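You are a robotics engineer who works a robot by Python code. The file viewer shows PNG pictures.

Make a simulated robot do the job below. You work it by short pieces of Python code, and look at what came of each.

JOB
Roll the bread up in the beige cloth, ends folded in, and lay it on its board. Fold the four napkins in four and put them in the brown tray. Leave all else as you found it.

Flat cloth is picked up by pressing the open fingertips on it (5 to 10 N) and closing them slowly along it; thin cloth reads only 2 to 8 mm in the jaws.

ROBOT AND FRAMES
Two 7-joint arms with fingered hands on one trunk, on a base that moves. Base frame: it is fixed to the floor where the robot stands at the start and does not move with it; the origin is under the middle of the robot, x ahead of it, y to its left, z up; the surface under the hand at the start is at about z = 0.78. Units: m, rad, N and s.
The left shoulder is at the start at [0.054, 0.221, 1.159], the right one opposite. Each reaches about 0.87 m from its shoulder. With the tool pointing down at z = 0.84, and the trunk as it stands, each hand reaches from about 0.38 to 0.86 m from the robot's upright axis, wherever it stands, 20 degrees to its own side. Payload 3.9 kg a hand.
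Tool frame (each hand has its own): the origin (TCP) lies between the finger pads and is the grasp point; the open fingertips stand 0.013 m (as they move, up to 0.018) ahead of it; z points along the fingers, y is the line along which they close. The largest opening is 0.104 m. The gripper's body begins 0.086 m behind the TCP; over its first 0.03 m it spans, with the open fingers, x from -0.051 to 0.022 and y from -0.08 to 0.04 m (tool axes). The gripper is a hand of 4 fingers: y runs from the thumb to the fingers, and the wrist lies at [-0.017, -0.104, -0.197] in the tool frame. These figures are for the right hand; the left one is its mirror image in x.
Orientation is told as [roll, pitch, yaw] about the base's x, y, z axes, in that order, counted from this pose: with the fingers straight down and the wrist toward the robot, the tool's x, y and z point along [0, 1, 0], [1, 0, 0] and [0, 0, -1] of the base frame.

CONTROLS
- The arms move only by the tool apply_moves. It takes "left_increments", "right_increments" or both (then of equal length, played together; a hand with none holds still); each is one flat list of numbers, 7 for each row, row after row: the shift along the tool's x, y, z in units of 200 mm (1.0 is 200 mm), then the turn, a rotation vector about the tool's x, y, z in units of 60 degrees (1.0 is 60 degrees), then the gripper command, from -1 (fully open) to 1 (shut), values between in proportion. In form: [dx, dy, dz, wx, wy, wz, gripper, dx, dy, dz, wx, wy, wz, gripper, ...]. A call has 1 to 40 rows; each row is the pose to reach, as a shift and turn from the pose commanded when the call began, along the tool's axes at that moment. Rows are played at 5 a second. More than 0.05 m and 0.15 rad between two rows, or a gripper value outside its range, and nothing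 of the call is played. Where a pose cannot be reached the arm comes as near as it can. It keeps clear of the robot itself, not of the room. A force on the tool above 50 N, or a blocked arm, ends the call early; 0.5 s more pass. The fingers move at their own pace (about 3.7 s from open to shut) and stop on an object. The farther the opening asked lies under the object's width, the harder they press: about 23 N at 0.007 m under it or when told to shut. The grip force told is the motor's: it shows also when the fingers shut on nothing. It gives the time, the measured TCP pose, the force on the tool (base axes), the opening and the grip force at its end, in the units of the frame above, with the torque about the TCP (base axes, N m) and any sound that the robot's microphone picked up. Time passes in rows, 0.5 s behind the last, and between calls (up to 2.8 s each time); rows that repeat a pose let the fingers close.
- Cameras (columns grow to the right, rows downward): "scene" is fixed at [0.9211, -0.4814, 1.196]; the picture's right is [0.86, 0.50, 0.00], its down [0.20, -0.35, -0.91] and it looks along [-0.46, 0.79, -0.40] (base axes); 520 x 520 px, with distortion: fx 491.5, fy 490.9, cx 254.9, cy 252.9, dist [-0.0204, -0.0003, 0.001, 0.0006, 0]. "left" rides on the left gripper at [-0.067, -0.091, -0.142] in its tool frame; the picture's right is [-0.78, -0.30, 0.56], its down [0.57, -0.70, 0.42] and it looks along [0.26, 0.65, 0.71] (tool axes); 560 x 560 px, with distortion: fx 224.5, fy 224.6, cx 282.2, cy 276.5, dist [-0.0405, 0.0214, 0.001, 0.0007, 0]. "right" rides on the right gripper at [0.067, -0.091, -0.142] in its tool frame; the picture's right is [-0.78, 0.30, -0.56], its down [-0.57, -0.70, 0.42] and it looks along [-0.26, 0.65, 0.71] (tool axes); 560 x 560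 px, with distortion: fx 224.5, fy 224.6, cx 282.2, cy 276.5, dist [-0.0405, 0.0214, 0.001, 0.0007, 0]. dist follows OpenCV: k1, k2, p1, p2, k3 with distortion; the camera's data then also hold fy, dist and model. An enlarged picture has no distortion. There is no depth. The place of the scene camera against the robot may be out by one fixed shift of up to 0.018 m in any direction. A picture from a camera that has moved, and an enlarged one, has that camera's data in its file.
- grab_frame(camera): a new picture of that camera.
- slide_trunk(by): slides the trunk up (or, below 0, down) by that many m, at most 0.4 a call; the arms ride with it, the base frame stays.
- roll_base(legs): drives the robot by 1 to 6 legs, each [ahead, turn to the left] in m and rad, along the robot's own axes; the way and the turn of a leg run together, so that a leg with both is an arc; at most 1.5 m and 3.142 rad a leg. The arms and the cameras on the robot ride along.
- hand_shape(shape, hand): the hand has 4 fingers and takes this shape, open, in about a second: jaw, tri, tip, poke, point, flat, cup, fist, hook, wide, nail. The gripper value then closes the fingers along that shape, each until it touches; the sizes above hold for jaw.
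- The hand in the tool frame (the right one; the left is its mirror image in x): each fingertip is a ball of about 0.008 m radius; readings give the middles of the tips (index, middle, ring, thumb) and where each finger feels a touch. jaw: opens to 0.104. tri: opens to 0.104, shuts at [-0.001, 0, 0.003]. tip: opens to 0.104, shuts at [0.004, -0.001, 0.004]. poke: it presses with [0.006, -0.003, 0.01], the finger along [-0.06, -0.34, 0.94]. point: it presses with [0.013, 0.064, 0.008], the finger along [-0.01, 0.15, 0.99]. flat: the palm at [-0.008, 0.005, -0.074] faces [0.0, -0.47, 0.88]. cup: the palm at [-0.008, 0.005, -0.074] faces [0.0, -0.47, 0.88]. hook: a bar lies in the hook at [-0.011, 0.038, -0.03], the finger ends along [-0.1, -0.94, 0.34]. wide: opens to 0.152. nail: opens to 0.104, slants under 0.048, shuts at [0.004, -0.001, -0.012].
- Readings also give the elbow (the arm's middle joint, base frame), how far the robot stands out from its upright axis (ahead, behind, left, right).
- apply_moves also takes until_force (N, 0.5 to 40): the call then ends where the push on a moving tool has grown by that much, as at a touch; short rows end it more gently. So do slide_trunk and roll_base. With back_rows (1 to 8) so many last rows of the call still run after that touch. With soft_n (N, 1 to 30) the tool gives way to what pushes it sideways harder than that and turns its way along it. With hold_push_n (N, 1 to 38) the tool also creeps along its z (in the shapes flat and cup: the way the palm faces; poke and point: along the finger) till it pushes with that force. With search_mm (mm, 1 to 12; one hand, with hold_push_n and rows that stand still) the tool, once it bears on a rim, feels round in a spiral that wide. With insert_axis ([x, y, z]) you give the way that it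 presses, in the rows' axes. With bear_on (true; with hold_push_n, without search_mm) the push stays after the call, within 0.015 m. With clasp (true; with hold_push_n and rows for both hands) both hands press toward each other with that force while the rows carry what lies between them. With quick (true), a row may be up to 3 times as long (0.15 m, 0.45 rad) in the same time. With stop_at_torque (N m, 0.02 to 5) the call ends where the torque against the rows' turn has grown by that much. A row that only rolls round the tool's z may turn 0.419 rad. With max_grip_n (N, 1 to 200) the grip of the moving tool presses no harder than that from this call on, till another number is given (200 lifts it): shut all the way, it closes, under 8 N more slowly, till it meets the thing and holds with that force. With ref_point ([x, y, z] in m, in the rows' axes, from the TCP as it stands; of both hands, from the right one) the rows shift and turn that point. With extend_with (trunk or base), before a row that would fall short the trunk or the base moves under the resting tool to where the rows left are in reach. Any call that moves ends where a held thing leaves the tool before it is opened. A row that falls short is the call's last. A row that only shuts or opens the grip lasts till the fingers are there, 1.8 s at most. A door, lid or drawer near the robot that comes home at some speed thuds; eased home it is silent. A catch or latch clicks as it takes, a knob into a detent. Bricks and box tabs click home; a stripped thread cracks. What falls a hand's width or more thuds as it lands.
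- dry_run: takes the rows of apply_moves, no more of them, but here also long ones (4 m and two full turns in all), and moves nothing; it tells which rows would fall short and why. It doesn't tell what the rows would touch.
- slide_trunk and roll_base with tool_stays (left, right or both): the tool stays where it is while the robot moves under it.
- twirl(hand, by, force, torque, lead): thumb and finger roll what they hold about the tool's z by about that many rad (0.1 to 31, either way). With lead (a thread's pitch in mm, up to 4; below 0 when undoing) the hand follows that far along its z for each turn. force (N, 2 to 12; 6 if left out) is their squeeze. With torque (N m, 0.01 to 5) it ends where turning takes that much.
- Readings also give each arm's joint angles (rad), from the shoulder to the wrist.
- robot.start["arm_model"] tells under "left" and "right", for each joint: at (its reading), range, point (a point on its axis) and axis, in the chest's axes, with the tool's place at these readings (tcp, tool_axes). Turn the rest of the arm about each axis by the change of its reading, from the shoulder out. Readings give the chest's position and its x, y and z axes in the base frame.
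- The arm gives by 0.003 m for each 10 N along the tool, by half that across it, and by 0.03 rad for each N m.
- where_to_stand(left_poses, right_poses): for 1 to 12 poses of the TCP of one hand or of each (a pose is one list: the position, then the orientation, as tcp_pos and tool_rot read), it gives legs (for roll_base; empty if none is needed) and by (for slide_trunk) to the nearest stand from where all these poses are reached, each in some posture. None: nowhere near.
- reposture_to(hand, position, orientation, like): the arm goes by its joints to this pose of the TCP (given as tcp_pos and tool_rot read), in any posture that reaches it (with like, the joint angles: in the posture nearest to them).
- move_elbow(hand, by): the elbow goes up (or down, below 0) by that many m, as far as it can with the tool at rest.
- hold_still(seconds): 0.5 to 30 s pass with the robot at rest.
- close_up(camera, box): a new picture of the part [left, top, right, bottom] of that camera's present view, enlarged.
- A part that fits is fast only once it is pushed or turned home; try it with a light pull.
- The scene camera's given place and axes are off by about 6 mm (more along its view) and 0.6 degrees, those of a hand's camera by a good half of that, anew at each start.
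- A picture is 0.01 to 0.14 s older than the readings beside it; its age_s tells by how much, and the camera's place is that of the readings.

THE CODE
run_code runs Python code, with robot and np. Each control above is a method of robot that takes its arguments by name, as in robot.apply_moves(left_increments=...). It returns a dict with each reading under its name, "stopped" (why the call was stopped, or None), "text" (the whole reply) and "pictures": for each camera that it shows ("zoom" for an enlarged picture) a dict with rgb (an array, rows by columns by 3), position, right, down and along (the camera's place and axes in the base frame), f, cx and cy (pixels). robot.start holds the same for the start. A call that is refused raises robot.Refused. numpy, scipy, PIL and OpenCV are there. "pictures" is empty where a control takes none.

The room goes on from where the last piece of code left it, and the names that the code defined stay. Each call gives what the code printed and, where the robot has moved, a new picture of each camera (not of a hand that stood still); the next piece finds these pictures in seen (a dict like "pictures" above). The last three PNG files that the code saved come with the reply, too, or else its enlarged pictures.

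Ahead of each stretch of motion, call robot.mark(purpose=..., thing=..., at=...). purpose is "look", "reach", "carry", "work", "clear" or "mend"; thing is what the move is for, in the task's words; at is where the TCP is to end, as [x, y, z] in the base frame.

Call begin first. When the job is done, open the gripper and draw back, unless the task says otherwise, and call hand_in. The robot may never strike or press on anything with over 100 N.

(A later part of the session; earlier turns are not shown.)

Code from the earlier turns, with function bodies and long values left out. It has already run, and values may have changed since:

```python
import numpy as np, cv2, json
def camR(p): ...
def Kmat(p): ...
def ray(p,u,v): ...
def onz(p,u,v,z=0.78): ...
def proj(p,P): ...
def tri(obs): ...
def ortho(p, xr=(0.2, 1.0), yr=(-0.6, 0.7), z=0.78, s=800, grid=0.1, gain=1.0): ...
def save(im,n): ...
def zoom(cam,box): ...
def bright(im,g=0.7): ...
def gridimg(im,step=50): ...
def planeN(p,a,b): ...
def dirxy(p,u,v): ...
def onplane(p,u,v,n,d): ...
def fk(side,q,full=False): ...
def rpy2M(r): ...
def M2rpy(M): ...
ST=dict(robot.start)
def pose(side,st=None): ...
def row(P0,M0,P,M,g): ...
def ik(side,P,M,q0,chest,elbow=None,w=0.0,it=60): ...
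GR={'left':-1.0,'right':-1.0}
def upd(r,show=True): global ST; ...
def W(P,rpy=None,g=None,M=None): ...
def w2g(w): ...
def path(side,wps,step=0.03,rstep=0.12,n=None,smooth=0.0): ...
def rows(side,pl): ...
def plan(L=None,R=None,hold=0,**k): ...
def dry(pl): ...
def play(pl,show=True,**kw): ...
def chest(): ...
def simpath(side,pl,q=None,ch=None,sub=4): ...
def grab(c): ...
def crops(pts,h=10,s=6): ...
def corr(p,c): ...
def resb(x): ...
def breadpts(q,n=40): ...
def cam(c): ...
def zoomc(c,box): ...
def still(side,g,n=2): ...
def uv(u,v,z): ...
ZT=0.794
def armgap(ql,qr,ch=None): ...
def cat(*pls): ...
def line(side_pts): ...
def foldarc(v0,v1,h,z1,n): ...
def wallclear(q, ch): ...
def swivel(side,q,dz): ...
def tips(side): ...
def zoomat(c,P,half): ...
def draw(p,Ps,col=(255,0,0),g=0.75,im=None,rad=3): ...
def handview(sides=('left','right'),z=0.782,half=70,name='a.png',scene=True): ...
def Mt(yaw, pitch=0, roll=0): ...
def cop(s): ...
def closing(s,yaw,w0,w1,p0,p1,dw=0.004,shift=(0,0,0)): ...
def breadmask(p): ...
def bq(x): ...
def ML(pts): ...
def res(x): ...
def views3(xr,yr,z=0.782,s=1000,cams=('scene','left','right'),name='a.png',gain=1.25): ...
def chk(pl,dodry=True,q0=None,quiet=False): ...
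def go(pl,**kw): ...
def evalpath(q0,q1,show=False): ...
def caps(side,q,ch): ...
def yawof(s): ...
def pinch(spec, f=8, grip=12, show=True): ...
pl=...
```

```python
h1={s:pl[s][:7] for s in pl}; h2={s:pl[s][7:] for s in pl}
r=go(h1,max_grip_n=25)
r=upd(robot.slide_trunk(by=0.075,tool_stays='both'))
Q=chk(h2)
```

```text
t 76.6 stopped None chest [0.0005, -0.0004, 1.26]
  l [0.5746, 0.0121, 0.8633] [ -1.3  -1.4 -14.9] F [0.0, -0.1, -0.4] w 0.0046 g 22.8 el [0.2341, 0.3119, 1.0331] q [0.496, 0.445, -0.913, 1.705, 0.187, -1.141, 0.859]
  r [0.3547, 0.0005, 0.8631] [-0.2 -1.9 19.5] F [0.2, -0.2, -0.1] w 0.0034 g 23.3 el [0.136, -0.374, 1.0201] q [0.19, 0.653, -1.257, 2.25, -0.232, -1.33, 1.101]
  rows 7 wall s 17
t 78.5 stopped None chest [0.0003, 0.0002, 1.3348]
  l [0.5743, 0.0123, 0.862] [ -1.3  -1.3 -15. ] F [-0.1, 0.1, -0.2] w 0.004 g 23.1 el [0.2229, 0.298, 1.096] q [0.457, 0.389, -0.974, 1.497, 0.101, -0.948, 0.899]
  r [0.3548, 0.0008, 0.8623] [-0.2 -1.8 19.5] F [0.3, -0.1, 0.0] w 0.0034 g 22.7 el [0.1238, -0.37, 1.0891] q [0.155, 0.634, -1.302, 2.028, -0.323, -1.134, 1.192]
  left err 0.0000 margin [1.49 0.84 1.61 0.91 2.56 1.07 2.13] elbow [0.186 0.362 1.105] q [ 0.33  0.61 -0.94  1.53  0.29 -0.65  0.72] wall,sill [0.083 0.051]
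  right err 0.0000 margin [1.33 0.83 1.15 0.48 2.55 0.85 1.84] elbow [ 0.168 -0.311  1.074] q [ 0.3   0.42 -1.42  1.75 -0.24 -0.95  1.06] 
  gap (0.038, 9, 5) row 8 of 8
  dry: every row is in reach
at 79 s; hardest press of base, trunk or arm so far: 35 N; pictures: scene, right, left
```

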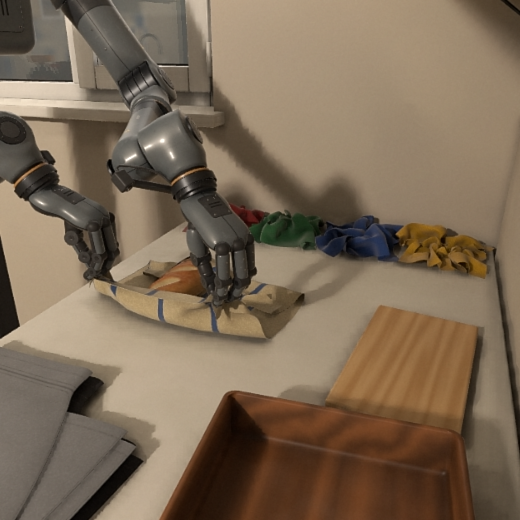

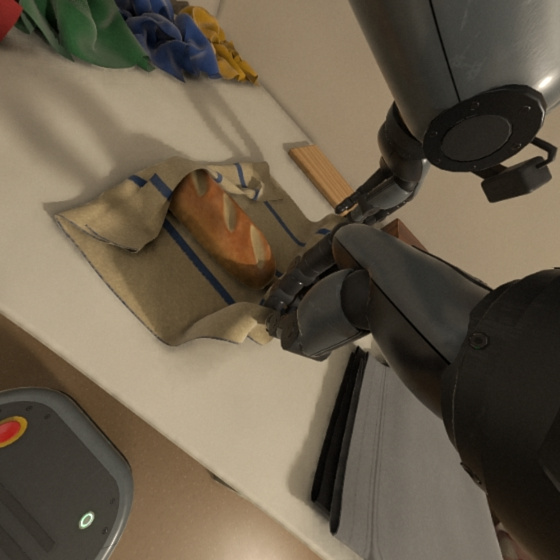

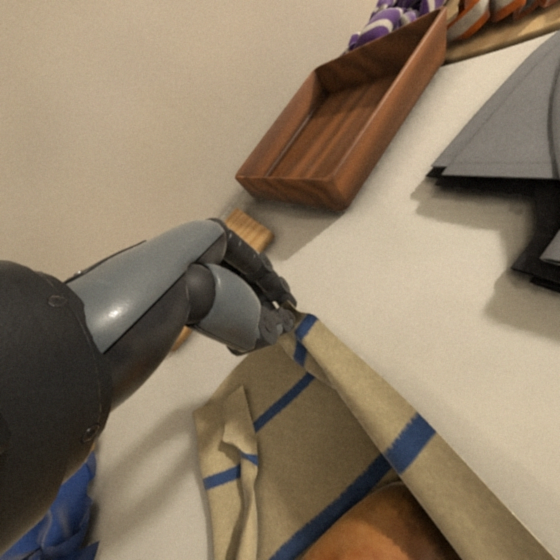

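```python
pl={'left':path('left',[W([0.580,0.04,0.878],M=Mt(-16,-2,-2)),W([0.579,0.08,0.868],M=Mt(-18,-2,-4)),W([0.572,0.10,0.848],M=Mt(-20,-2,-6)),W([0.555,0.108,0.816],M=Mt(-20,-2,-8))],n=10,smooth=1),
    'right':path('right',[W([0.346,0.032,0.878],M=Mt(23,-2)),W([0.343,0.072,0.868],M=Mt(29,-2)),W([0.344,0.092,0.848],M=Mt(34,-2)),W([0.351,0.098,0.82],M=Mt(38,-2))],n=10,smooth=1)}
r=go(pl)
handview(half=120)
```

```text
t 81.1 stopped None chest [0.0001, 0.0, 1.3349]
  l [0.5556, 0.1082, 0.8163] [ -8.1  -2.1 -19.9] F [0.4, 0.1, 0.2] w 0.0035 g 22.7 el [0.1831, 0.3659, 1.1061] q [0.319, 0.621, -0.906, 1.543, 0.361, -0.63, 0.675]
  r [0.3504, 0.0981, 0.8207] [-0.1 -2.  38. ] F [0.4, -0.1, 0.1] w 0.0029 g 22.9 el [0.1689, -0.308, 1.0741] q [0.309, 0.415, -1.419, 1.745, -0.218, -0.942, 1.023]
  rows 10 wall s 29
at 81 s; hardest press of base, trunk or arm so far: 35 N; pictures: scene, right, left, a.png
```

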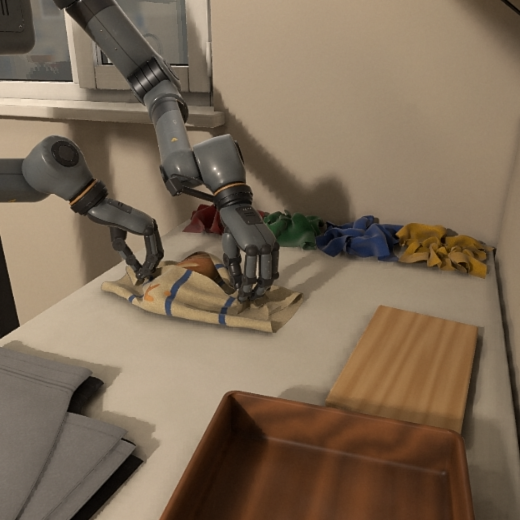

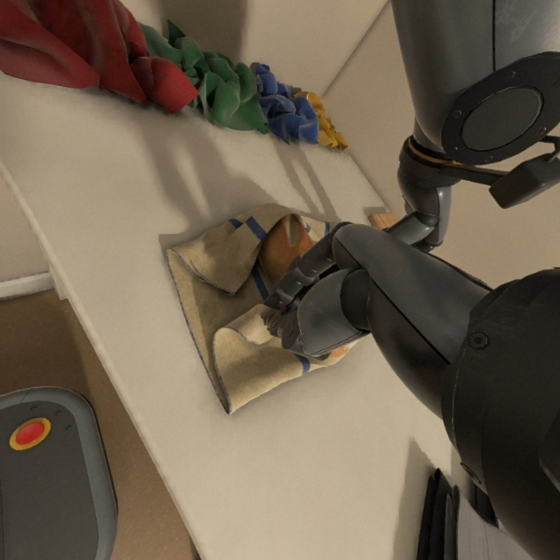

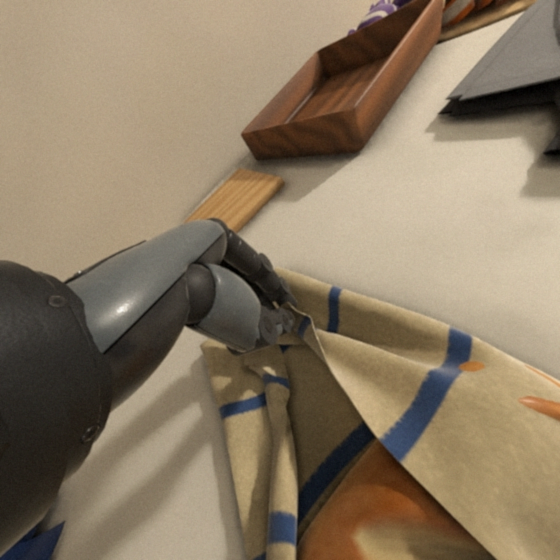

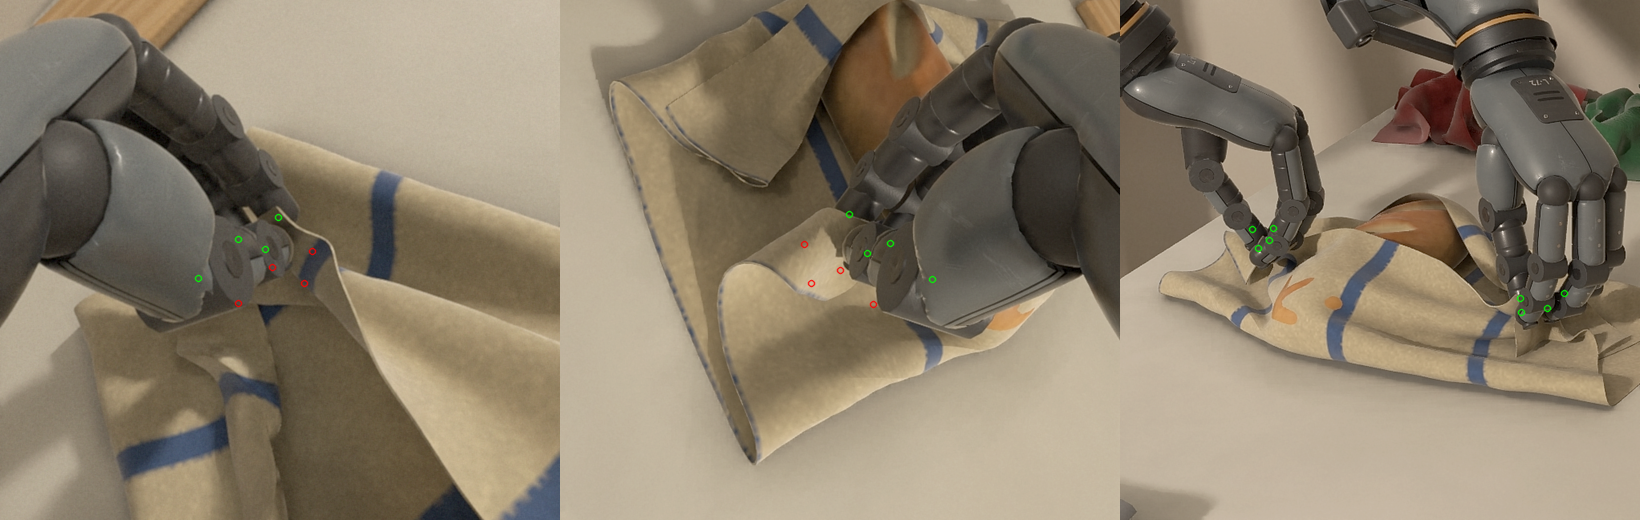

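```python
def release(sides,up=0.06,w=0.045,away=None,slow=True):
    pl={}
    for s in sides:
        P,M=pose(s); a=np.zeros(3) if not away or s not in away else np.array(away[s],float)
        pl[s]=[(P,M,w2g(min(w,0.012))),(P+[0,0,0.001],M,w2g(min(w,0.022))),(P+[0,0,0.003],M,w2g(min(w,0.032))),(P+[0,0,0.008]+a*0.05,M,w2g(min(w,0.04))),(P+[0,0,up*0.35]+a*0.2,M,w2g(w)),(P+[0,0,up*0.67]+a*0.55,M,w2g(w)),(P+[0,0,up]+a,M,w2g(w))]
    return pl
robot.mark(purpose='clear',thing='beige cloth, right end',at=[0.55,0.12,0.88])
r=go(release(('left','right'),up=0.065,w=0.05,away={'right':(-0.01,-0.03,0),'left':(0,0.02,0)}))
views3((0.25,0.68),(-0.05,0.30),s=1400)
save(bright(zoomc('scene',[80,200,330,400])['rgb']),'b.png')
```

```text
t 83.6 stopped None chest [-0.0002, 0.0001, 1.3355]
  l [0.5553, 0.1279, 0.882] [ -8.1  -2.2 -19.8] F [0.0, 0.4, 0.1] w 0.0488 g 0.1 el [0.1821, 0.4031, 1.135] q [0.332, 0.778, -0.864, 1.763, 0.459, -0.742, 0.691]
  r [0.3407, 0.0679, 0.8855] [ 0.  -2.1 38. ] F [0.1, 0.1, 0.0] w 0.0497 g 0.0 el [0.17, -0.3469, 1.091] q [0.314, 0.56, -1.393, 2.035, -0.157, -1.082, 0.972]
  rows 7 wall s 20
at 84 s; hardest press of base, trunk or arm so far: 35 N; pictures: scene, right, left, a.png, b.png
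```

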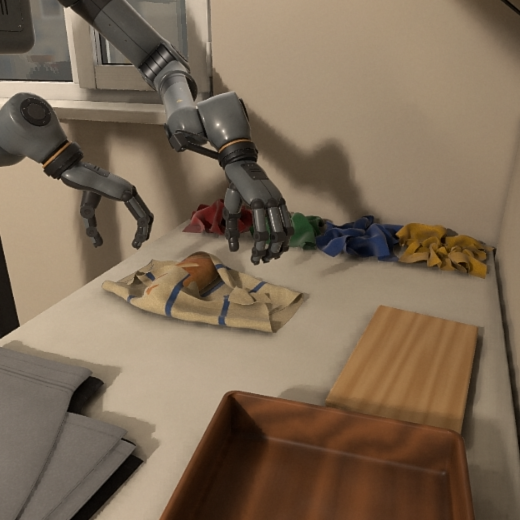

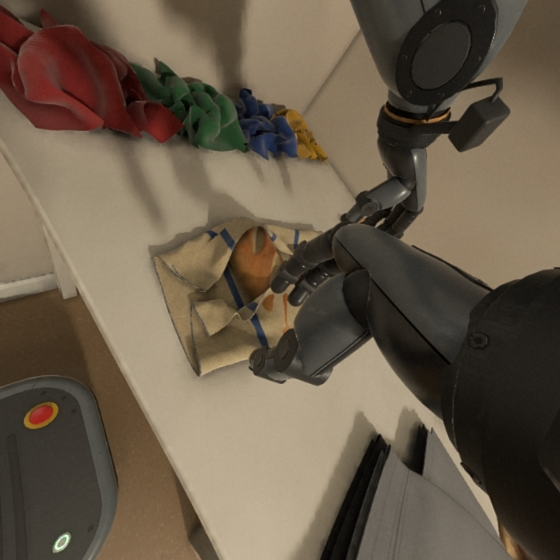

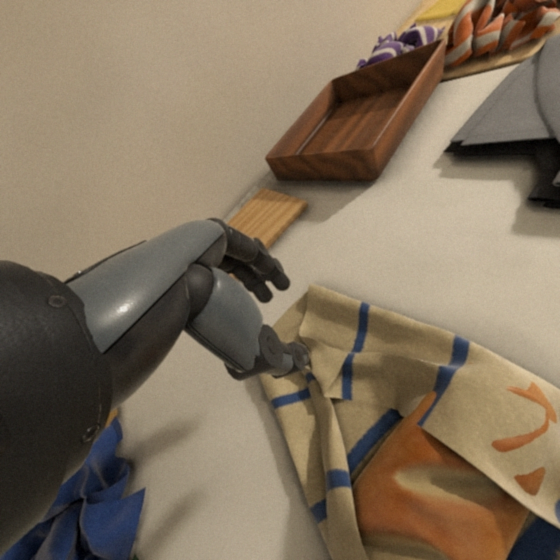

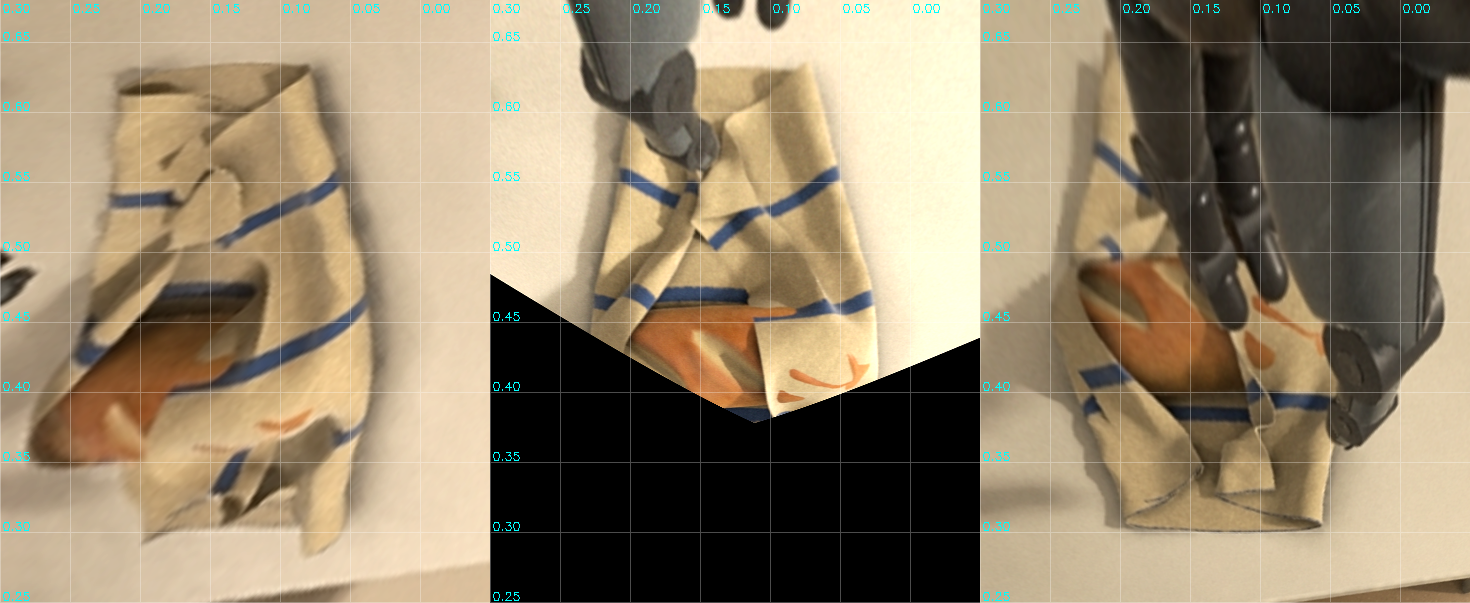

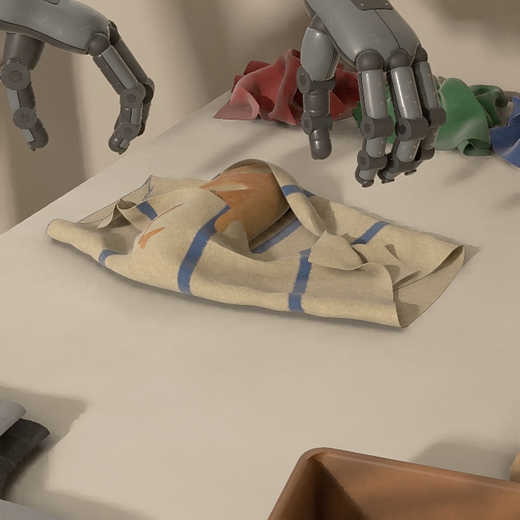

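```python
qL=np.array(ST['left_joint angles']); print(wallclear(qL,chest()))
for dz in (0,-0.05,-0.07):
    q=swivel('left',qL,dz) if dz else qL; print(dz,fk('left',q,True)[2][3]+chest(),armgap(q,np.array(ST['right_joint angles'])))
    pl=plan(L=[W([0.52,0.25,0.92],M=Mt(-20,-8)),W([0.46,0.31,0.93],M=Mt(-20,-12))],R=[W([0.322,0.10,0.87],M=Mt(70,-1)),W([0.316,0.127,0.83],M=Mt(86,-0.7)),W([0.316,0.127,0.803])],step=0.025,smooth=2)
    f={'left':[pl['left'][-1]]*12,'right':[(np.array([v,0.125,ZT+z]),Mt(86,-2,35*t),1) for v,z,t in foldarc(0.316,0.48,0.10,0.03,12)]}
    print(Mt(86,-2,35)[:,2])
    Q=chk(cat(pl,f),False,q0={'left':q}); print(Q['gaps'])
p=zoomc('right',[130,220,310,400]); save(bright(p['rgb']),'a.png')
```

```text
(0.041, 0.042)
0 [0.1818 0.4033 1.1347] (0.067, 8, 5)
[-0.5702  0.0685 -0.8187]
  left err 0.0000 margin [0.83 1.24 1.73 0.43 2.42 1.28 2.24] elbow [0.032 0.493 1.235] q [-0.33  1.25 -0.44  2.09  0.26 -0.34  0.76] wall,sill [-0.066  0.04 ]
  right err 0.0353 margin [1.51 0.23 0.86 0.25 0.81 0.73 1.95] elbow [ 0.306 -0.111  1.187] q [ 0.99 -0.17 -0.78  0.29  1.63 -1.28 -1.05] 
  gap (0.073, 8, 5) row 1 of 21
[0.073, 0.079, 0.087, 0.095, 0.104, 0.116, 0.131, 0.15, 0.164, 0.158, 0.145, 0.134, 0.129, 0.12, 0.112, 0.108, 0.107, 0.11, 0.115, 0.123, 0.132]
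-0.05 [0.1456 0.35   1.0846] (0.067, 8, 5)
[-0.5702  0.0685 -0.8187]
  left err 0.0000 margin [0.75 0.97 2.01 0.38 2.28 1.12 2.64] elbow [-0.004  0.45   1.169] q [-0.4   0.94 -0.22  2.14  0.58 -0.56  0.21] wall,sill [-0.028  0.014]
  right err 0.0353 margin [1.51 0.23 0.86 0.25 0.81 0.73 1.95] elbow [ 0.306 -0.111  1.187] q [ 0.99 -0.17 -0.78  0.29  1.63 -1.28 -1.05] 
  gap (0.073, 8, 5) row 1 of 21
[0.073, 0.079, 0.087, 0.095, 0.104, 0.116, 0.131, 0.15, 0.164, 0.158, 0.145, 0.134, 0.129, 0.12, 0.112, 0.108, 0.107, 0.11, 0.115, 0.123, 0.132]
-0.07 [0.1307 0.3101 1.0646] (0.067, 8, 5)
[-0.5702  0.0685 -0.8187]
  left err 0.0000 margin [0.74 0.8  2.15 0.37 2.21 1.04 2.82] elbow [-0.017  0.405  1.125] q [-0.41  0.71 -0.1   2.15  0.66 -0.72 -0.05] wall,sill [0.016 0.012]
  right err 0.0353 margin [1.51 0.23 0.86 0.25 0.81 0.73 1.95] elbow [ 0.306 -0.111  1.187] q [ 0.99 -0.17 -0.78  0.29  1.63 -1.28 -1.05] 
  gap (0.073, 8, 5) row 1 of 21
[0.073, 0.079, 0.087, 0.095, 0.104, 0.116, 0.131, 0.15, 0.164, 0.158, 0.145, 0.134, 0.129, 0.12, 0.112, 0.108, 0.107, 0.11, 0.115, 0.123, 0.132]
at 84 s; hardest press of base, trunk or arm so far: 35 N; pictures: a.png
```

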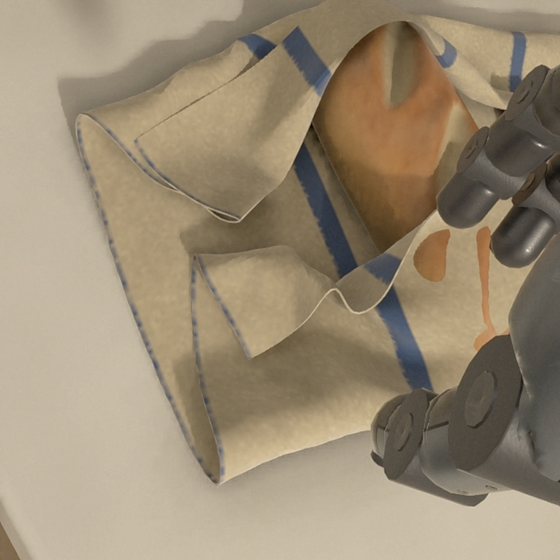

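```python
for dz in (0,-0.05,-0.07,-0.08):
    q=swivel('left',qL,dz) if dz else qL; print(dz,fk('left',q,True)[2][3]+chest())
    pl=plan(R=[W([0.345,-0.04,0.90],M=Mt(30,-10)),W([0.37,-0.14,0.92],M=Mt(20,-20))],L=[W([0.47,0.15,0.895],M=Mt(-35,-2)),W([0.335,0.135,0.87],M=Mt(-70,-1)),W([0.316,0.127,0.83],M=Mt(-84,-0.7)),W([0.316,0.127,0.803])],step=0.025,smooth=2)
    f={'right':[pl['right'][-1]]*12,'left':[(np.array([v,0.125,ZT+z]),Mt(-84,-2,-30*t),1) for v,z,t in foldarc(0.316,0.48,0.10,0.03,12)]}
    Q=chk(cat(pl,f),False,q0={'left':q}); print(Q['gaps'])
print(Mt(-84,-2,-30)[:,2])
```

```text
0 [0.1818 0.4033 1.1347]
  left err 0.0000 margin [1.34 1.   1.02 0.28 0.7  0.8  1.84] elbow [0.31  0.328 1.192] q [ 0.88  0.6  -1.26  0.94  2.16 -1.21 -1.17] wall,sill [-0.048  0.04 ]
  right err 0.0000 margin [0.94 1.02 1.19 0.29 2.05 0.95 1.42] elbow [ 0.037 -0.475  1.194] q [-0.21  1.14 -0.96  2.2  -0.82 -0.63  1.58] 
  gap (0.065, 8, 5) row 1 of 25
[0.065, 0.073, 0.088, 0.109, 0.118, 0.117, 0.12, 0.127, 0.138, 0.151, 0.165, 0.183, 0.205, 0.198, 0.193, 0.189, 0.188, 0.189, 0.192, 0.197, 0.205, 0.213, 0.221, 0.228, 0.236]
-0.05 [0.1456 0.35   1.0846]
  left err 0.0000 margin [1.07 0.93 1.58 0.28 1.06 0.66 1.92] elbow [0.283 0.323 1.155] q [ 0.7   0.52 -0.88  0.97  1.8  -1.35 -1.09] wall,sill [-0.034  0.014]
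  right err 0.0000 margin [0.94 1.02 1.19 0.29 2.05 0.95 1.42] elbow [ 0.037 -0.475  1.194] q [-0.21  1.14 -0.96  2.2  -0.82 -0.63  1.58] 
  gap (0.065, 8, 5) row 1 of 25
[0.065, 0.073, 0.088, 0.109, 0.118, 0.117, 0.12, 0.127, 0.138, 0.151, 0.165, 0.183, 0.205, 0.198, 0.193, 0.189, 0.188, 0.189, 0.192, 0.197, 0.205, 0.213, 0.221, 0.228, 0.236]
-0.07 [0.1307 0.3101 1.0646]
  left err 0.0000 margin [0.93 0.81 1.81 0.29 1.23 0.58 1.93] elbow [0.271 0.312 1.138] q [ 0.63  0.46 -0.71  0.98  1.63 -1.43 -1.07] wall,sill [-0.008  0.011]
  right err 0.0000 margin [0.94 1.02 1.19 0.29 2.05 0.95 1.42] elbow [ 0.037 -0.475  1.194] q [-0.21  1.14 -0.96  2.2  -0.82 -0.63  1.58] 
  gap (0.065, 8, 5) row 1 of 25
[0.065, 0.073, 0.088, 0.109, 0.118, 0.117, 0.12, 0.127, 0.138, 0.151, 0.165, 0.183, 0.205, 0.198, 0.193, 0.189, 0.188, 0.189, 0.192, 0.197, 0.205, 0.213, 0.221, 0.228, 0.236]
-0.08 [0.1228 0.2767 1.0546]
  left err 0.0000 margin [0.85 0.67 1.94 0.3  1.36 0.51 1.93] elbow [0.263 0.301 1.127] q [ 0.59  0.4  -0.58  0.97  1.5  -1.49 -1.07] wall,sill [0.021 0.011]
  right err 0.0000 margin [0.94 1.02 1.19 0.29 2.05 0.95 1.42] elbow [ 0.037 -0.475  1.194] q [-0.21  1.14 -0.96  2.2  -0.82 -0.63  1.58] 
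  gap (0.065, 8, 5) row 1 of 25
[0.065, 0.073, 0.088, 0.109, 0.118, 0.117, 0.12, 0.127, 0.138, 0.151, 0.165, 0.183, 0.205, 0.198, 0.193, 0.189, 0.188, 0.189, 0.192, 0.197, 0.205, 0.213, 0.221, 0.228, 0.236]
[-0.4941 -0.0823 -0.8655]
at 84 s; hardest press of base, trunk or arm so far: 35 N; pictures: none, as the robot has not moved
```

```python
for dz in (0,-0.05,-0.07):
    q=swivel('left',qL,dz) if dz else qL; print(dz,fk('left',q,True)[2][3]+chest())
    pl=plan(L=[W([0.68,0.26,0.95],M=Mt(-8,-12,6))],R=[W([0.322,0.10,0.87],M=Mt(68,-1)),W([0.316,0.127,0.83],M=Mt(82,-0.7)),W([0.316,0.127,0.803])],step=0.025,smooth=2)
    f={'left':[pl['left'][-1]]*12,'right':[(np.array([v,0.125,ZT+z]),Mt(82,-2-10*t,20*t),1) for v,z,t in foldarc(0.316,0.48,0.10,0.03,12)]}
    Q=chk(cat(pl,f),dz==0,q0={'left':q}); print(Q['gaps'])
```

```text
0 [0.1818 0.4033 1.1347]
  left err 0.0000 margin [1.49 1.19 1.72 0.76 2.42 1.25 2.25] elbow [0.215 0.404 1.156] q [ 0.46  0.8  -0.73  1.54  0.27 -0.74  0.75] wall,sill [0.038 0.043]
  right err 0.0000 margin [1.51 0.61 0.87 0.48 0.82 0.99 1.96] elbow [ 0.317 -0.217  1.167] q [ 0.91  0.21 -1.26  0.91  2.05 -0.8  -1.05] 
  gap (0.084, 8, 5) row 1 of 20
  dry: every row is in reach
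[0.084, 0.096, 0.108, 0.123, 0.14, 0.162, 0.18, 0.202, 0.196, 0.174, 0.152, 0.131, 0.113, 0.098, 0.09, 0.09, 0.093, 0.101, 0.117, 0.123]
-0.05 [0.1456 0.35   1.0846]
  left err 0.0000 margin [1.34 0.93 2.01 0.78 2.46 1.11 2.56] elbow [0.198 0.356 1.109] q [ 0.35  0.55 -0.44  1.52  0.22 -0.83  0.44] wall,sill [0.086 0.047]
  right err 0.0000 margin [1.51 0.61 0.87 0.48 0.82 0.99 1.96] elbow [ 0.317 -0.217  1.167] q [ 0.91  0.21 -1.26  0.91  2.05 -0.8  -1.05] 
  gap (0.084, 8, 5) row 1 of 20
[0.084, 0.102, 0.113, 0.123, 0.135, 0.151, 0.171, 0.189, 0.179, 0.157, 0.138, 0.122, 0.109, 0.1, 0.095, 0.093, 0.093, 0.101, 0.117, 0.123]
-0.07 [0.1307 0.3101 1.0646]
  left err 0.0000 margin [1.28 0.76 2.14 0.79 2.5  1.04 2.72] elbow [0.194 0.322 1.09 ] q [ 0.32  0.41 -0.3   1.51  0.17 -0.87  0.28] wall,sill [0.122 0.074]
  right err 0.0000 margin [1.51 0.61 0.87 0.48 0.82 0.99 1.96] elbow [ 0.317 -0.217  1.167] q [ 0.91  0.21 -1.26  0.91  2.05 -0.8  -1.05] 
  gap (0.084, 8, 5) row 1 of 20
[0.084, 0.1, 0.107, 0.115, 0.124, 0.137, 0.148, 0.166, 0.153, 0.136, 0.126, 0.112, 0.102, 0.095, 0.094, 0.093, 0.093, 0.101, 0.117, 0.123]
at 84 s; hardest press of base, trunk or arm so far: 35 N; pictures: scene
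```

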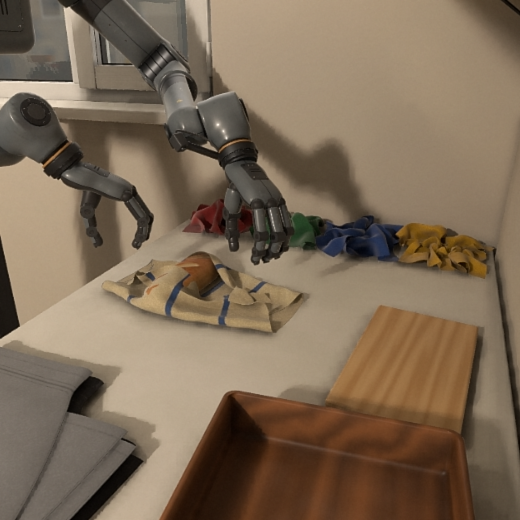

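```python
robot.mark(purpose='reach',thing='beige cloth, near edge',at=[0.315,0.125,ZT])
r=upd(robot.move_elbow(hand='left',by=-0.07))
pl=plan(L=[W([0.68,0.26,0.95],M=Mt(-8,-12,6))],R=[W([0.322,0.10,0.87],M=Mt(70,-1),g=w2g(0.044)),W([0.315,0.125,0.835],M=Mt(86,-0.7)),W([0.315,0.125,0.812])],step=0.025,smooth=2)
r=go(pl); handview(('right',))
```

```text
t 84.9 stopped None chest [0.0002, 0.0004, 1.3358]
  l [0.5552, 0.1286, 0.8811] [ -8.1  -2.  -19.7] F [0.0, 0.3, 0.3] w 0.0488 g 0.0 el [0.133, 0.317, 1.068] q [0.119, 0.382, -0.464, 1.735, 0.389, -0.963, 0.232]
  r [0.3408, 0.068, 0.8854] [-0.1 -2.  38. ] F [0.4, 0.3, 0.1] w 0.0497 g 0.1 el [0.17, -0.3469, 1.091] q [0.314, 0.56, -1.393, 2.035, -0.155, -1.084, 0.972]
t 87.0 stopped None chest [0.0001, 0.0004, 1.3358]
  l [0.6809, 0.2592, 0.9508] [  5.8 -12.   -8.2] F [-0.1, 0.1, 0.1] w 0.049 g 0.1 el [0.195, 0.3289, 1.094] q [0.325, 0.435, -0.323, 1.508, 0.192, -0.867, 0.3]
  r [0.314, 0.1248, 0.8125] [ 0.1 -0.8 86.3] F [0.3, -0.1, 0.0] w 0.0446 g 0.0 el [0.2761, -0.3039, 1.1388] q [0.737, 0.468, -1.684, 1.752, 0.497, -0.562, 0.288]
  rows 8 wall s 2
at 87 s; hardest press of base, trunk or arm so far: 35 N; pictures: scene, right, left, a.png
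```

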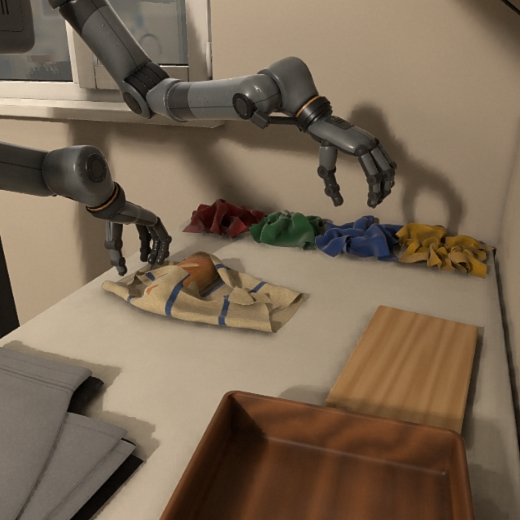

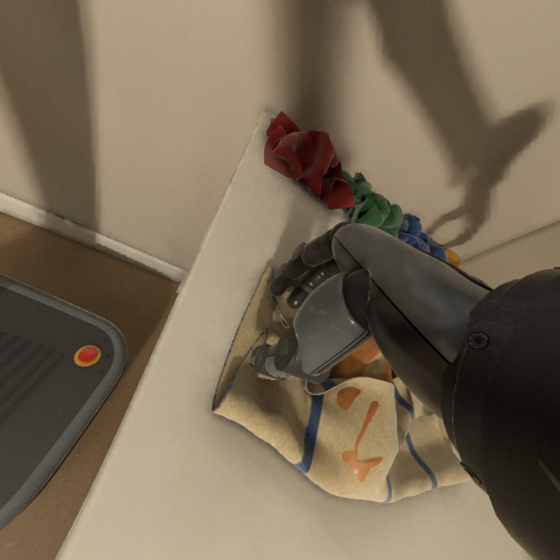

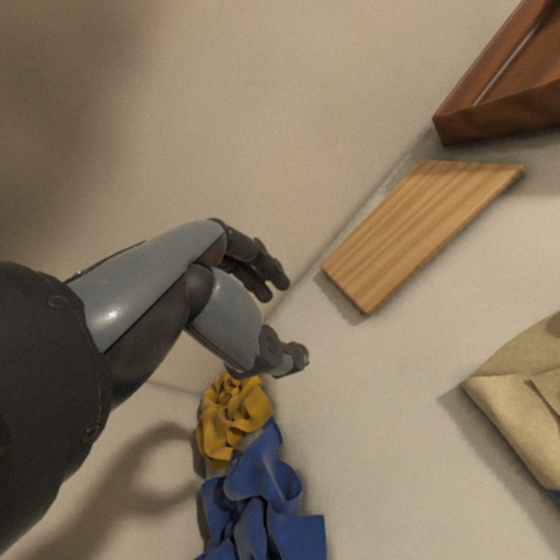

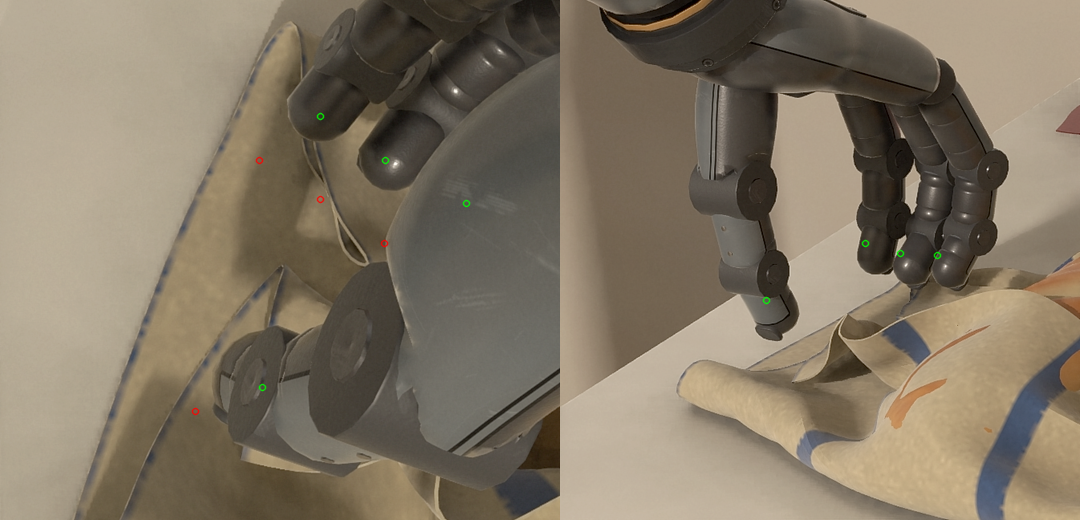

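```python
robot.mark(purpose='work',thing='beige cloth, near edge over the bread',at=[0.485,0.125,0.815])
r=pinch({'right':dict(off=(-0.004,0),glide=0,z=0.797,p=(-0.7,-1.4,-2.3),n=11)})
handview(('right',))
```

```text
t 90.7 stopped None chest [-0.0003, 0.0003, 1.3358]
  l [0.6802, 0.2587, 0.9506] [  5.8 -12.   -8.3] F [0.0, -0.1, 0.2] w 0.049 g 0.0 el [0.195, 0.329, 1.093] q [0.323, 0.435, -0.325, 1.508, 0.19, -0.866, 0.3]
  r [0.3103, 0.1275, 0.7928] [ 0.1 -2.6 86.3] F [0.5, 1.0, 8.1] w 0.0092 g 12.0 el [0.265, -0.3011, 1.1279] q [0.689, 0.445, -1.688, 1.682, 0.466, -0.494, 0.269]
  rows 18 wall s 19
right cop [0.0062 0.005 ] [[0.0076, 0.0078, 0.0016], [-0.0106, 0.0075, 0.0016], [-0.0301, 0.0069, -0.0005], [0.0005, -0.0034, 0.0001]]
at 91 s; hardest press of base, trunk or arm so far: 35 N; pictures: scene, right, a.png
```

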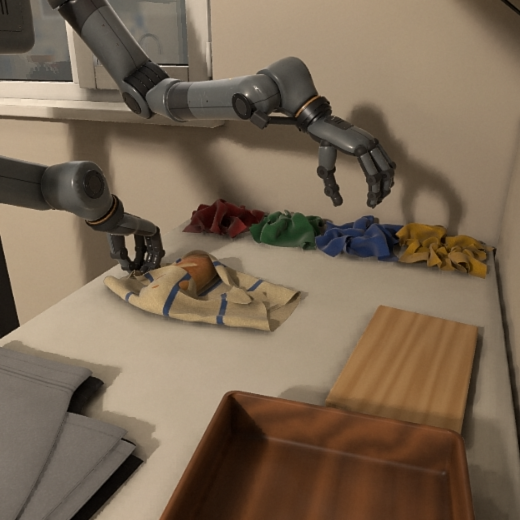

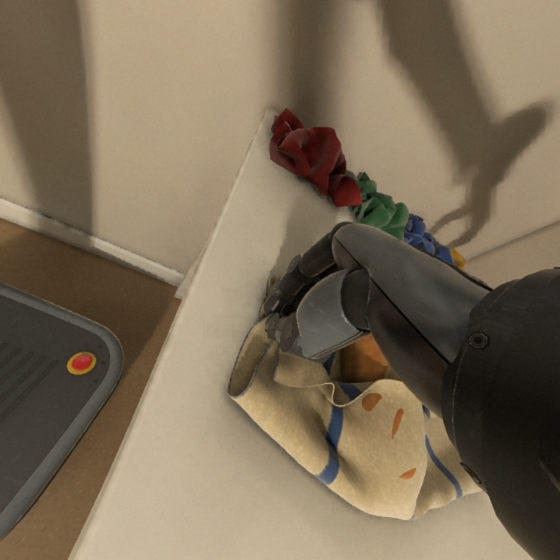

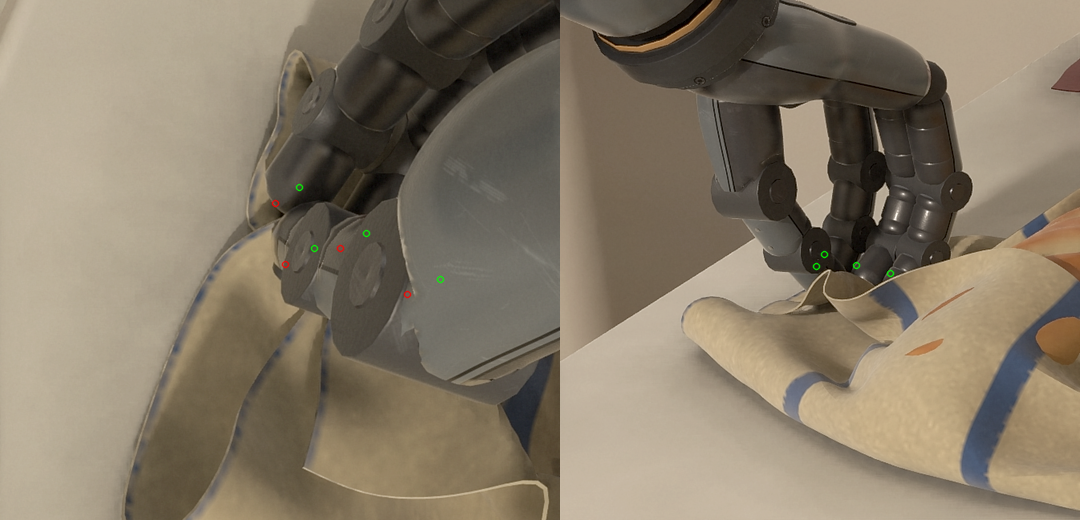

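```python
wp=[(0.311,0.81,0),(0.325,0.845,2),(0.36,0.875,6),(0.405,0.888,10),(0.445,0.878,15),(0.473,0.858,19),(0.488,0.836,22),(0.492,0.82,24)]
pl=plan(R=[W([x,0.127,z],M=Mt(84,-2-ro*0.5,ro)) for x,z,ro in wp],step=0.017,smooth=1)
chk(pl); r=go(pl,max_grip_n=25)
handview(('right',),half=130)
```

```text
right err 0.0062 margin [1.83 0.28 0.87 0.25 0.78 0.88 1.66] elbow [ 0.309 -0.126  1.183] q [ 0.97 -0.12 -0.78  0.29  1.81 -1.13 -1.34] 
  gap (0.104, 8, 5) row 12 of 16
  dry: right hand would fall short: row 16 (row 16: the arm is stretched; short by 0.004 m and 0.017 rad; the last pose is in reach with the trunk moved by -0.1 m; with extend_with the robot looks for a place from which the rows are in reach)
right fingertips at the last pose, as now bent (base frame): [[0.485, 0.132, 0.82], [0.502, 0.132, 0.812], [0.52, 0.131, 0.806], [0.492, 0.12, 0.815]]
  right err 0.0062 margin [1.83 0.28 0.87 0.25 0.78 0.88 1.66] elbow [ 0.309 -0.126  1.183] q [ 0.97 -0.12 -0.78  0.29  1.81 -1.13 -1.34] 
  gap (0.104, 8, 5) row 12 of 16
  dry: right hand would fall short: row 16 (row 16: the arm is stretched; short by 0.004 m and 0.017 rad; the last pose is in reach with the trunk moved by -0.1 m; with extend_with the robot looks for a place from which the rows are in reach)
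right fingertips at the last pose, as now bent (base frame): [[0.485, 0.132, 0.82], [0.502, 0.132, 0.812], [0.52, 0.131, 0.806], [0.492, 0.12, 0.815]]
Traceback (most recent call last):
  File "code69", line 4, in <module>
    chk(pl); r=go(pl,max_grip_n=25)
               ~~^^^^^^^^^^^^^^^^^^
  File "code50", line 21, in go
    if not Q['ok']: raise RuntimeError('check failed; not moved')
                    ^^^^^^^^^^^^^^^^^^^^^^^^^^^^^^^^^^^^^^^^^^^^^
RuntimeError: check failed; not moved
at 91 s; hardest press of base, trunk or arm so far: 35 N; pictures: scene
```

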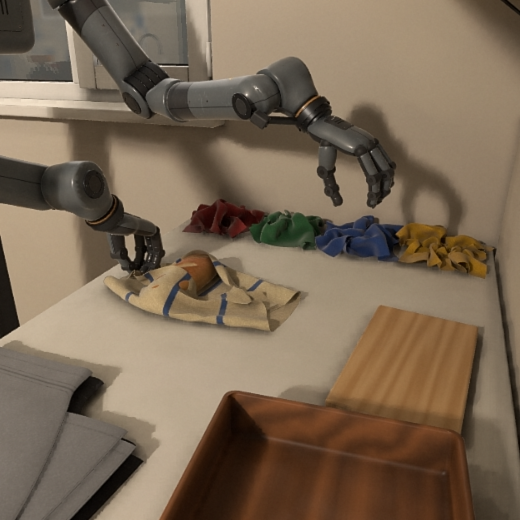

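```python
pl=plan(R=[W([x,0.127,z],M=Mt(84-ro*0.25,-2-ro*0.4,ro*0.55)) for x,z,ro in wp],step=0.017,smooth=1)
chk(pl); r=go(pl,max_grip_n=25)
handview(('right',),half=130)
```

```text
right err 0.0000 margin [1.83 0.69 0.9  0.66 0.95 1.42 2.13] elbow [ 0.318 -0.241  1.169] q [ 0.91  0.29 -1.35  1.09  1.91 -0.57 -0.87] 
  gap (0.104, 8, 5) row 12 of 16
  dry: every row is in reach
t 91.9 stopped stopped in row 3 (right hand): the held thing left the tool; the commanded pose is now the measured one chest [0.0004, 0.0002, 1.3359]
  l [0.6808, 0.2589, 0.9503] [  5.8 -11.9  -8.3] F [0.0, 0.1, 0.0] w 0.049 g 0.0 el [0.195, 0.329, 1.093] q [0.323, 0.435, -0.325, 1.51, 0.19, -0.867, 0.3]
  r [0.321, 0.125, 0.829] [ 0.7 -2.2 83.5] F [-0.1, 0.1, 0.1] w 0.0 g 18.9 el [0.2718, -0.3131, 1.139] q [0.716, 0.497, -1.639, 1.799, 0.483, -0.583, 0.316]
  rows 16 wall s 5
at 92 s; hardest press of base, trunk or arm so far: 35 N; pictures: scene, right, a.png
```

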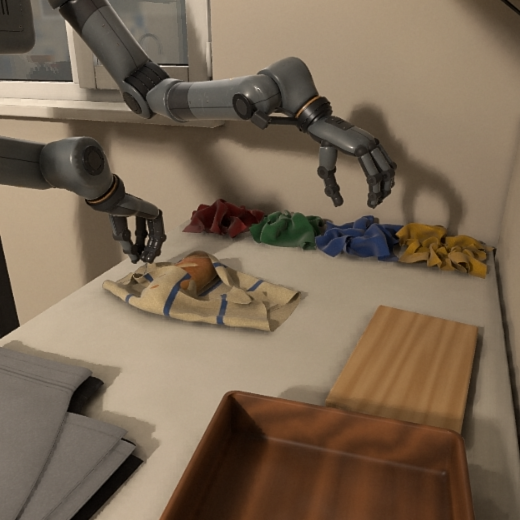

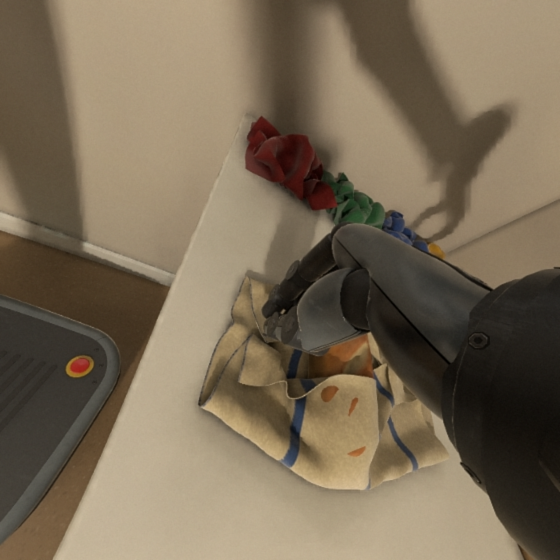

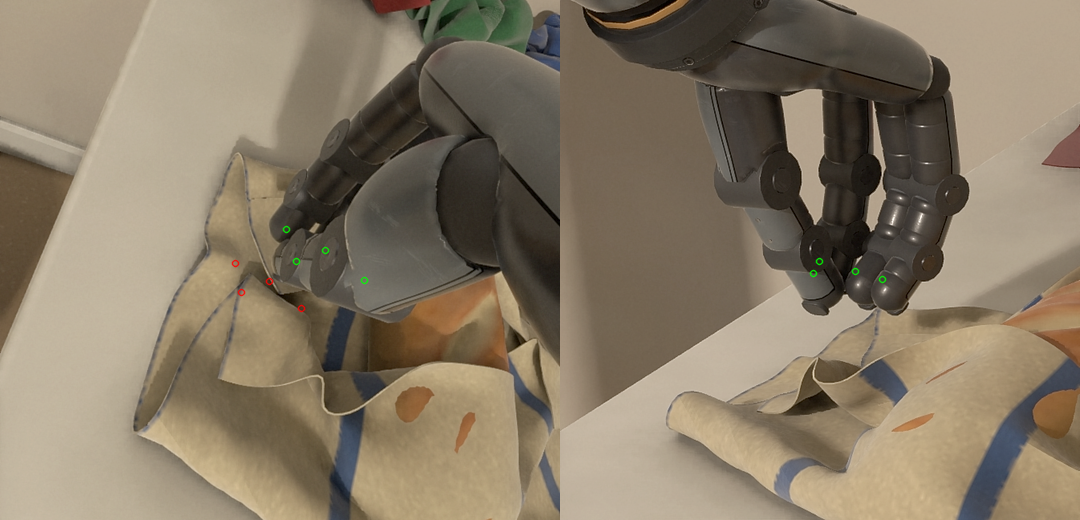

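```python
robot.mark(purpose='mend',thing='beige cloth, near edge',at=[0.315,0.127,ZT])
p=cam('right'); print([onz(p,*q,0.783) for q in ((199,404),(248,272),(233,320),(220,345))])
P,M=pose('right'); g60=w2g(0.06)
pl={'right':[(P,M,0.6),(P+[-0.002,0,-0.003],Mt(85,-1.5),0.2),(np.array([0.317,0.126,0.82]),Mt(86,-1),g60),(np.array([0.317,0.126,0.815]),Mt(86,-0.7),g60),(np.array([0.317,0.126,0.815]),Mt(86,-0.7),g60-1e-3),(np.array([0.317,0.126,0.815]),Mt(86,-0.7),g60)]}
r=play(pl); handview(('right',))
```

```text
[array([0.2965, 0.0611, 0.783 ]), array([0.2973, 0.1926, 0.783 ]), array([0.2996, 0.1331, 0.783 ]), array([0.2961, 0.1068, 0.783 ])]
t 94.0 stopped None chest [0.0002, 0.0001, 1.336]
  l [0.6807, 0.2588, 0.9503] [  5.8 -11.9  -8.3] F [-0.2, 0.1, 0.4] w 0.049 g 0.1 el [0.195, 0.329, 1.093] q [0.323, 0.435, -0.325, 1.51, 0.19, -0.866, 0.3]
  r [0.3167, 0.1257, 0.8149] [ 0.3 -0.8 85.9] F [0.2, -0.2, 0.3] w 0.0607 g 0.1 el [0.2759, -0.3041, 1.1391] q [0.735, 0.466, -1.672, 1.754, 0.511, -0.572, 0.278]
  rows 6 wall s 2
at 94 s; hardest press of base, trunk or arm so far: 35 N; pictures: scene, right, a.png
```

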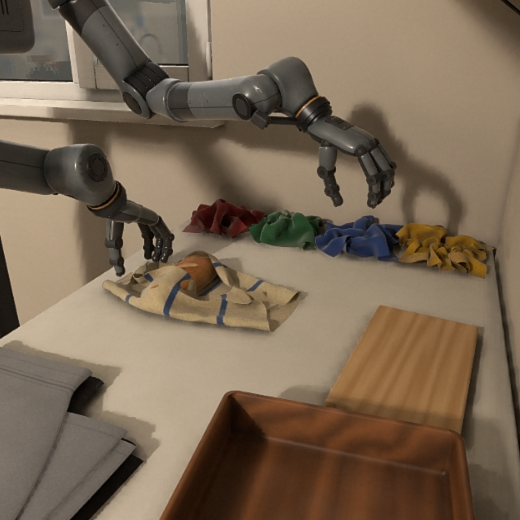

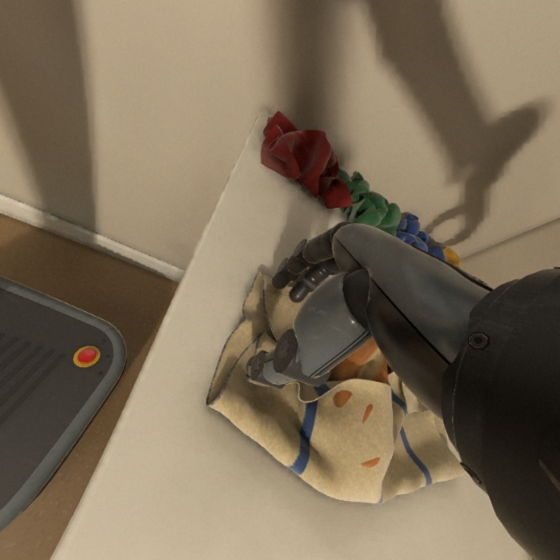

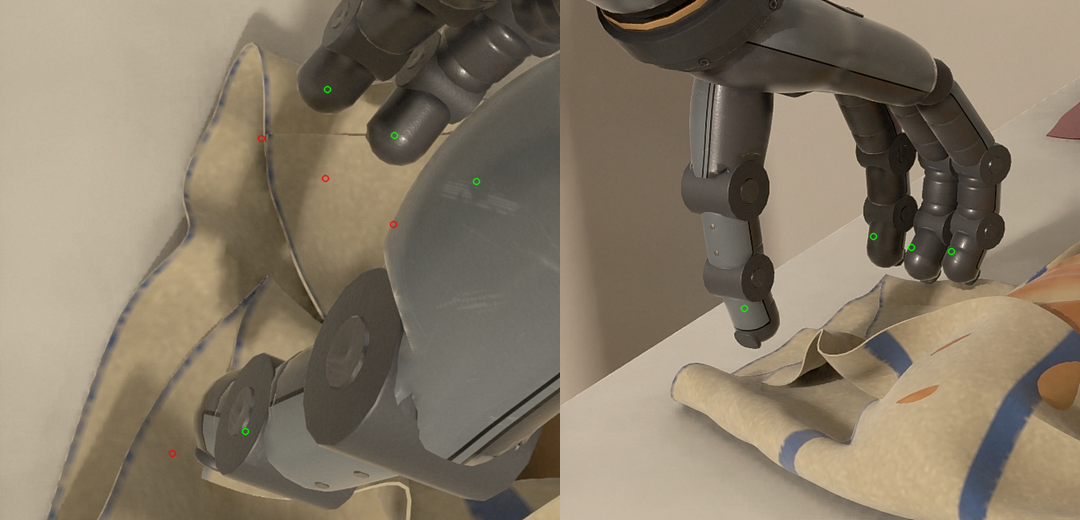

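```python
r=pinch({'right':dict(off=(-0.004,0),glide=0,z=0.798,p=(-0.6,-1.4,-2.3),n=15,yaw=84)},f=9)
handview(('right',))
```

```text
t 98.8 stopped None chest [-0.0002, -0.0001, 1.336]
  l [0.6801, 0.2588, 0.9506] [  5.8 -12.   -8.3] F [-0.1, 0.2, 0.3] w 0.049 g 0.1 el [0.195, 0.329, 1.093] q [0.323, 0.435, -0.325, 1.508, 0.19, -0.866, 0.3]
  r [0.3126, 0.1286, 0.7933] [-0.4 -2.7 84.1] F [0.7, 1.0, 9.0] w 0.0138 g 12.0 el [0.255, -0.3019, 1.12] q [0.646, 0.442, -1.655, 1.681, 0.412, -0.52, 0.293]
  rows 22 wall s 29
right cop [0.0046 0.01  ] [[0.0084, 0.0111, 0.0017], [-0.0107, 0.0127, 0.002], [-0.0302, 0.011, -0.0002], [0.0005, -0.0041, 0.0002]]
at 99 s; hardest press of base, trunk or arm so far: 35 N; pictures: scene, right, a.png
```

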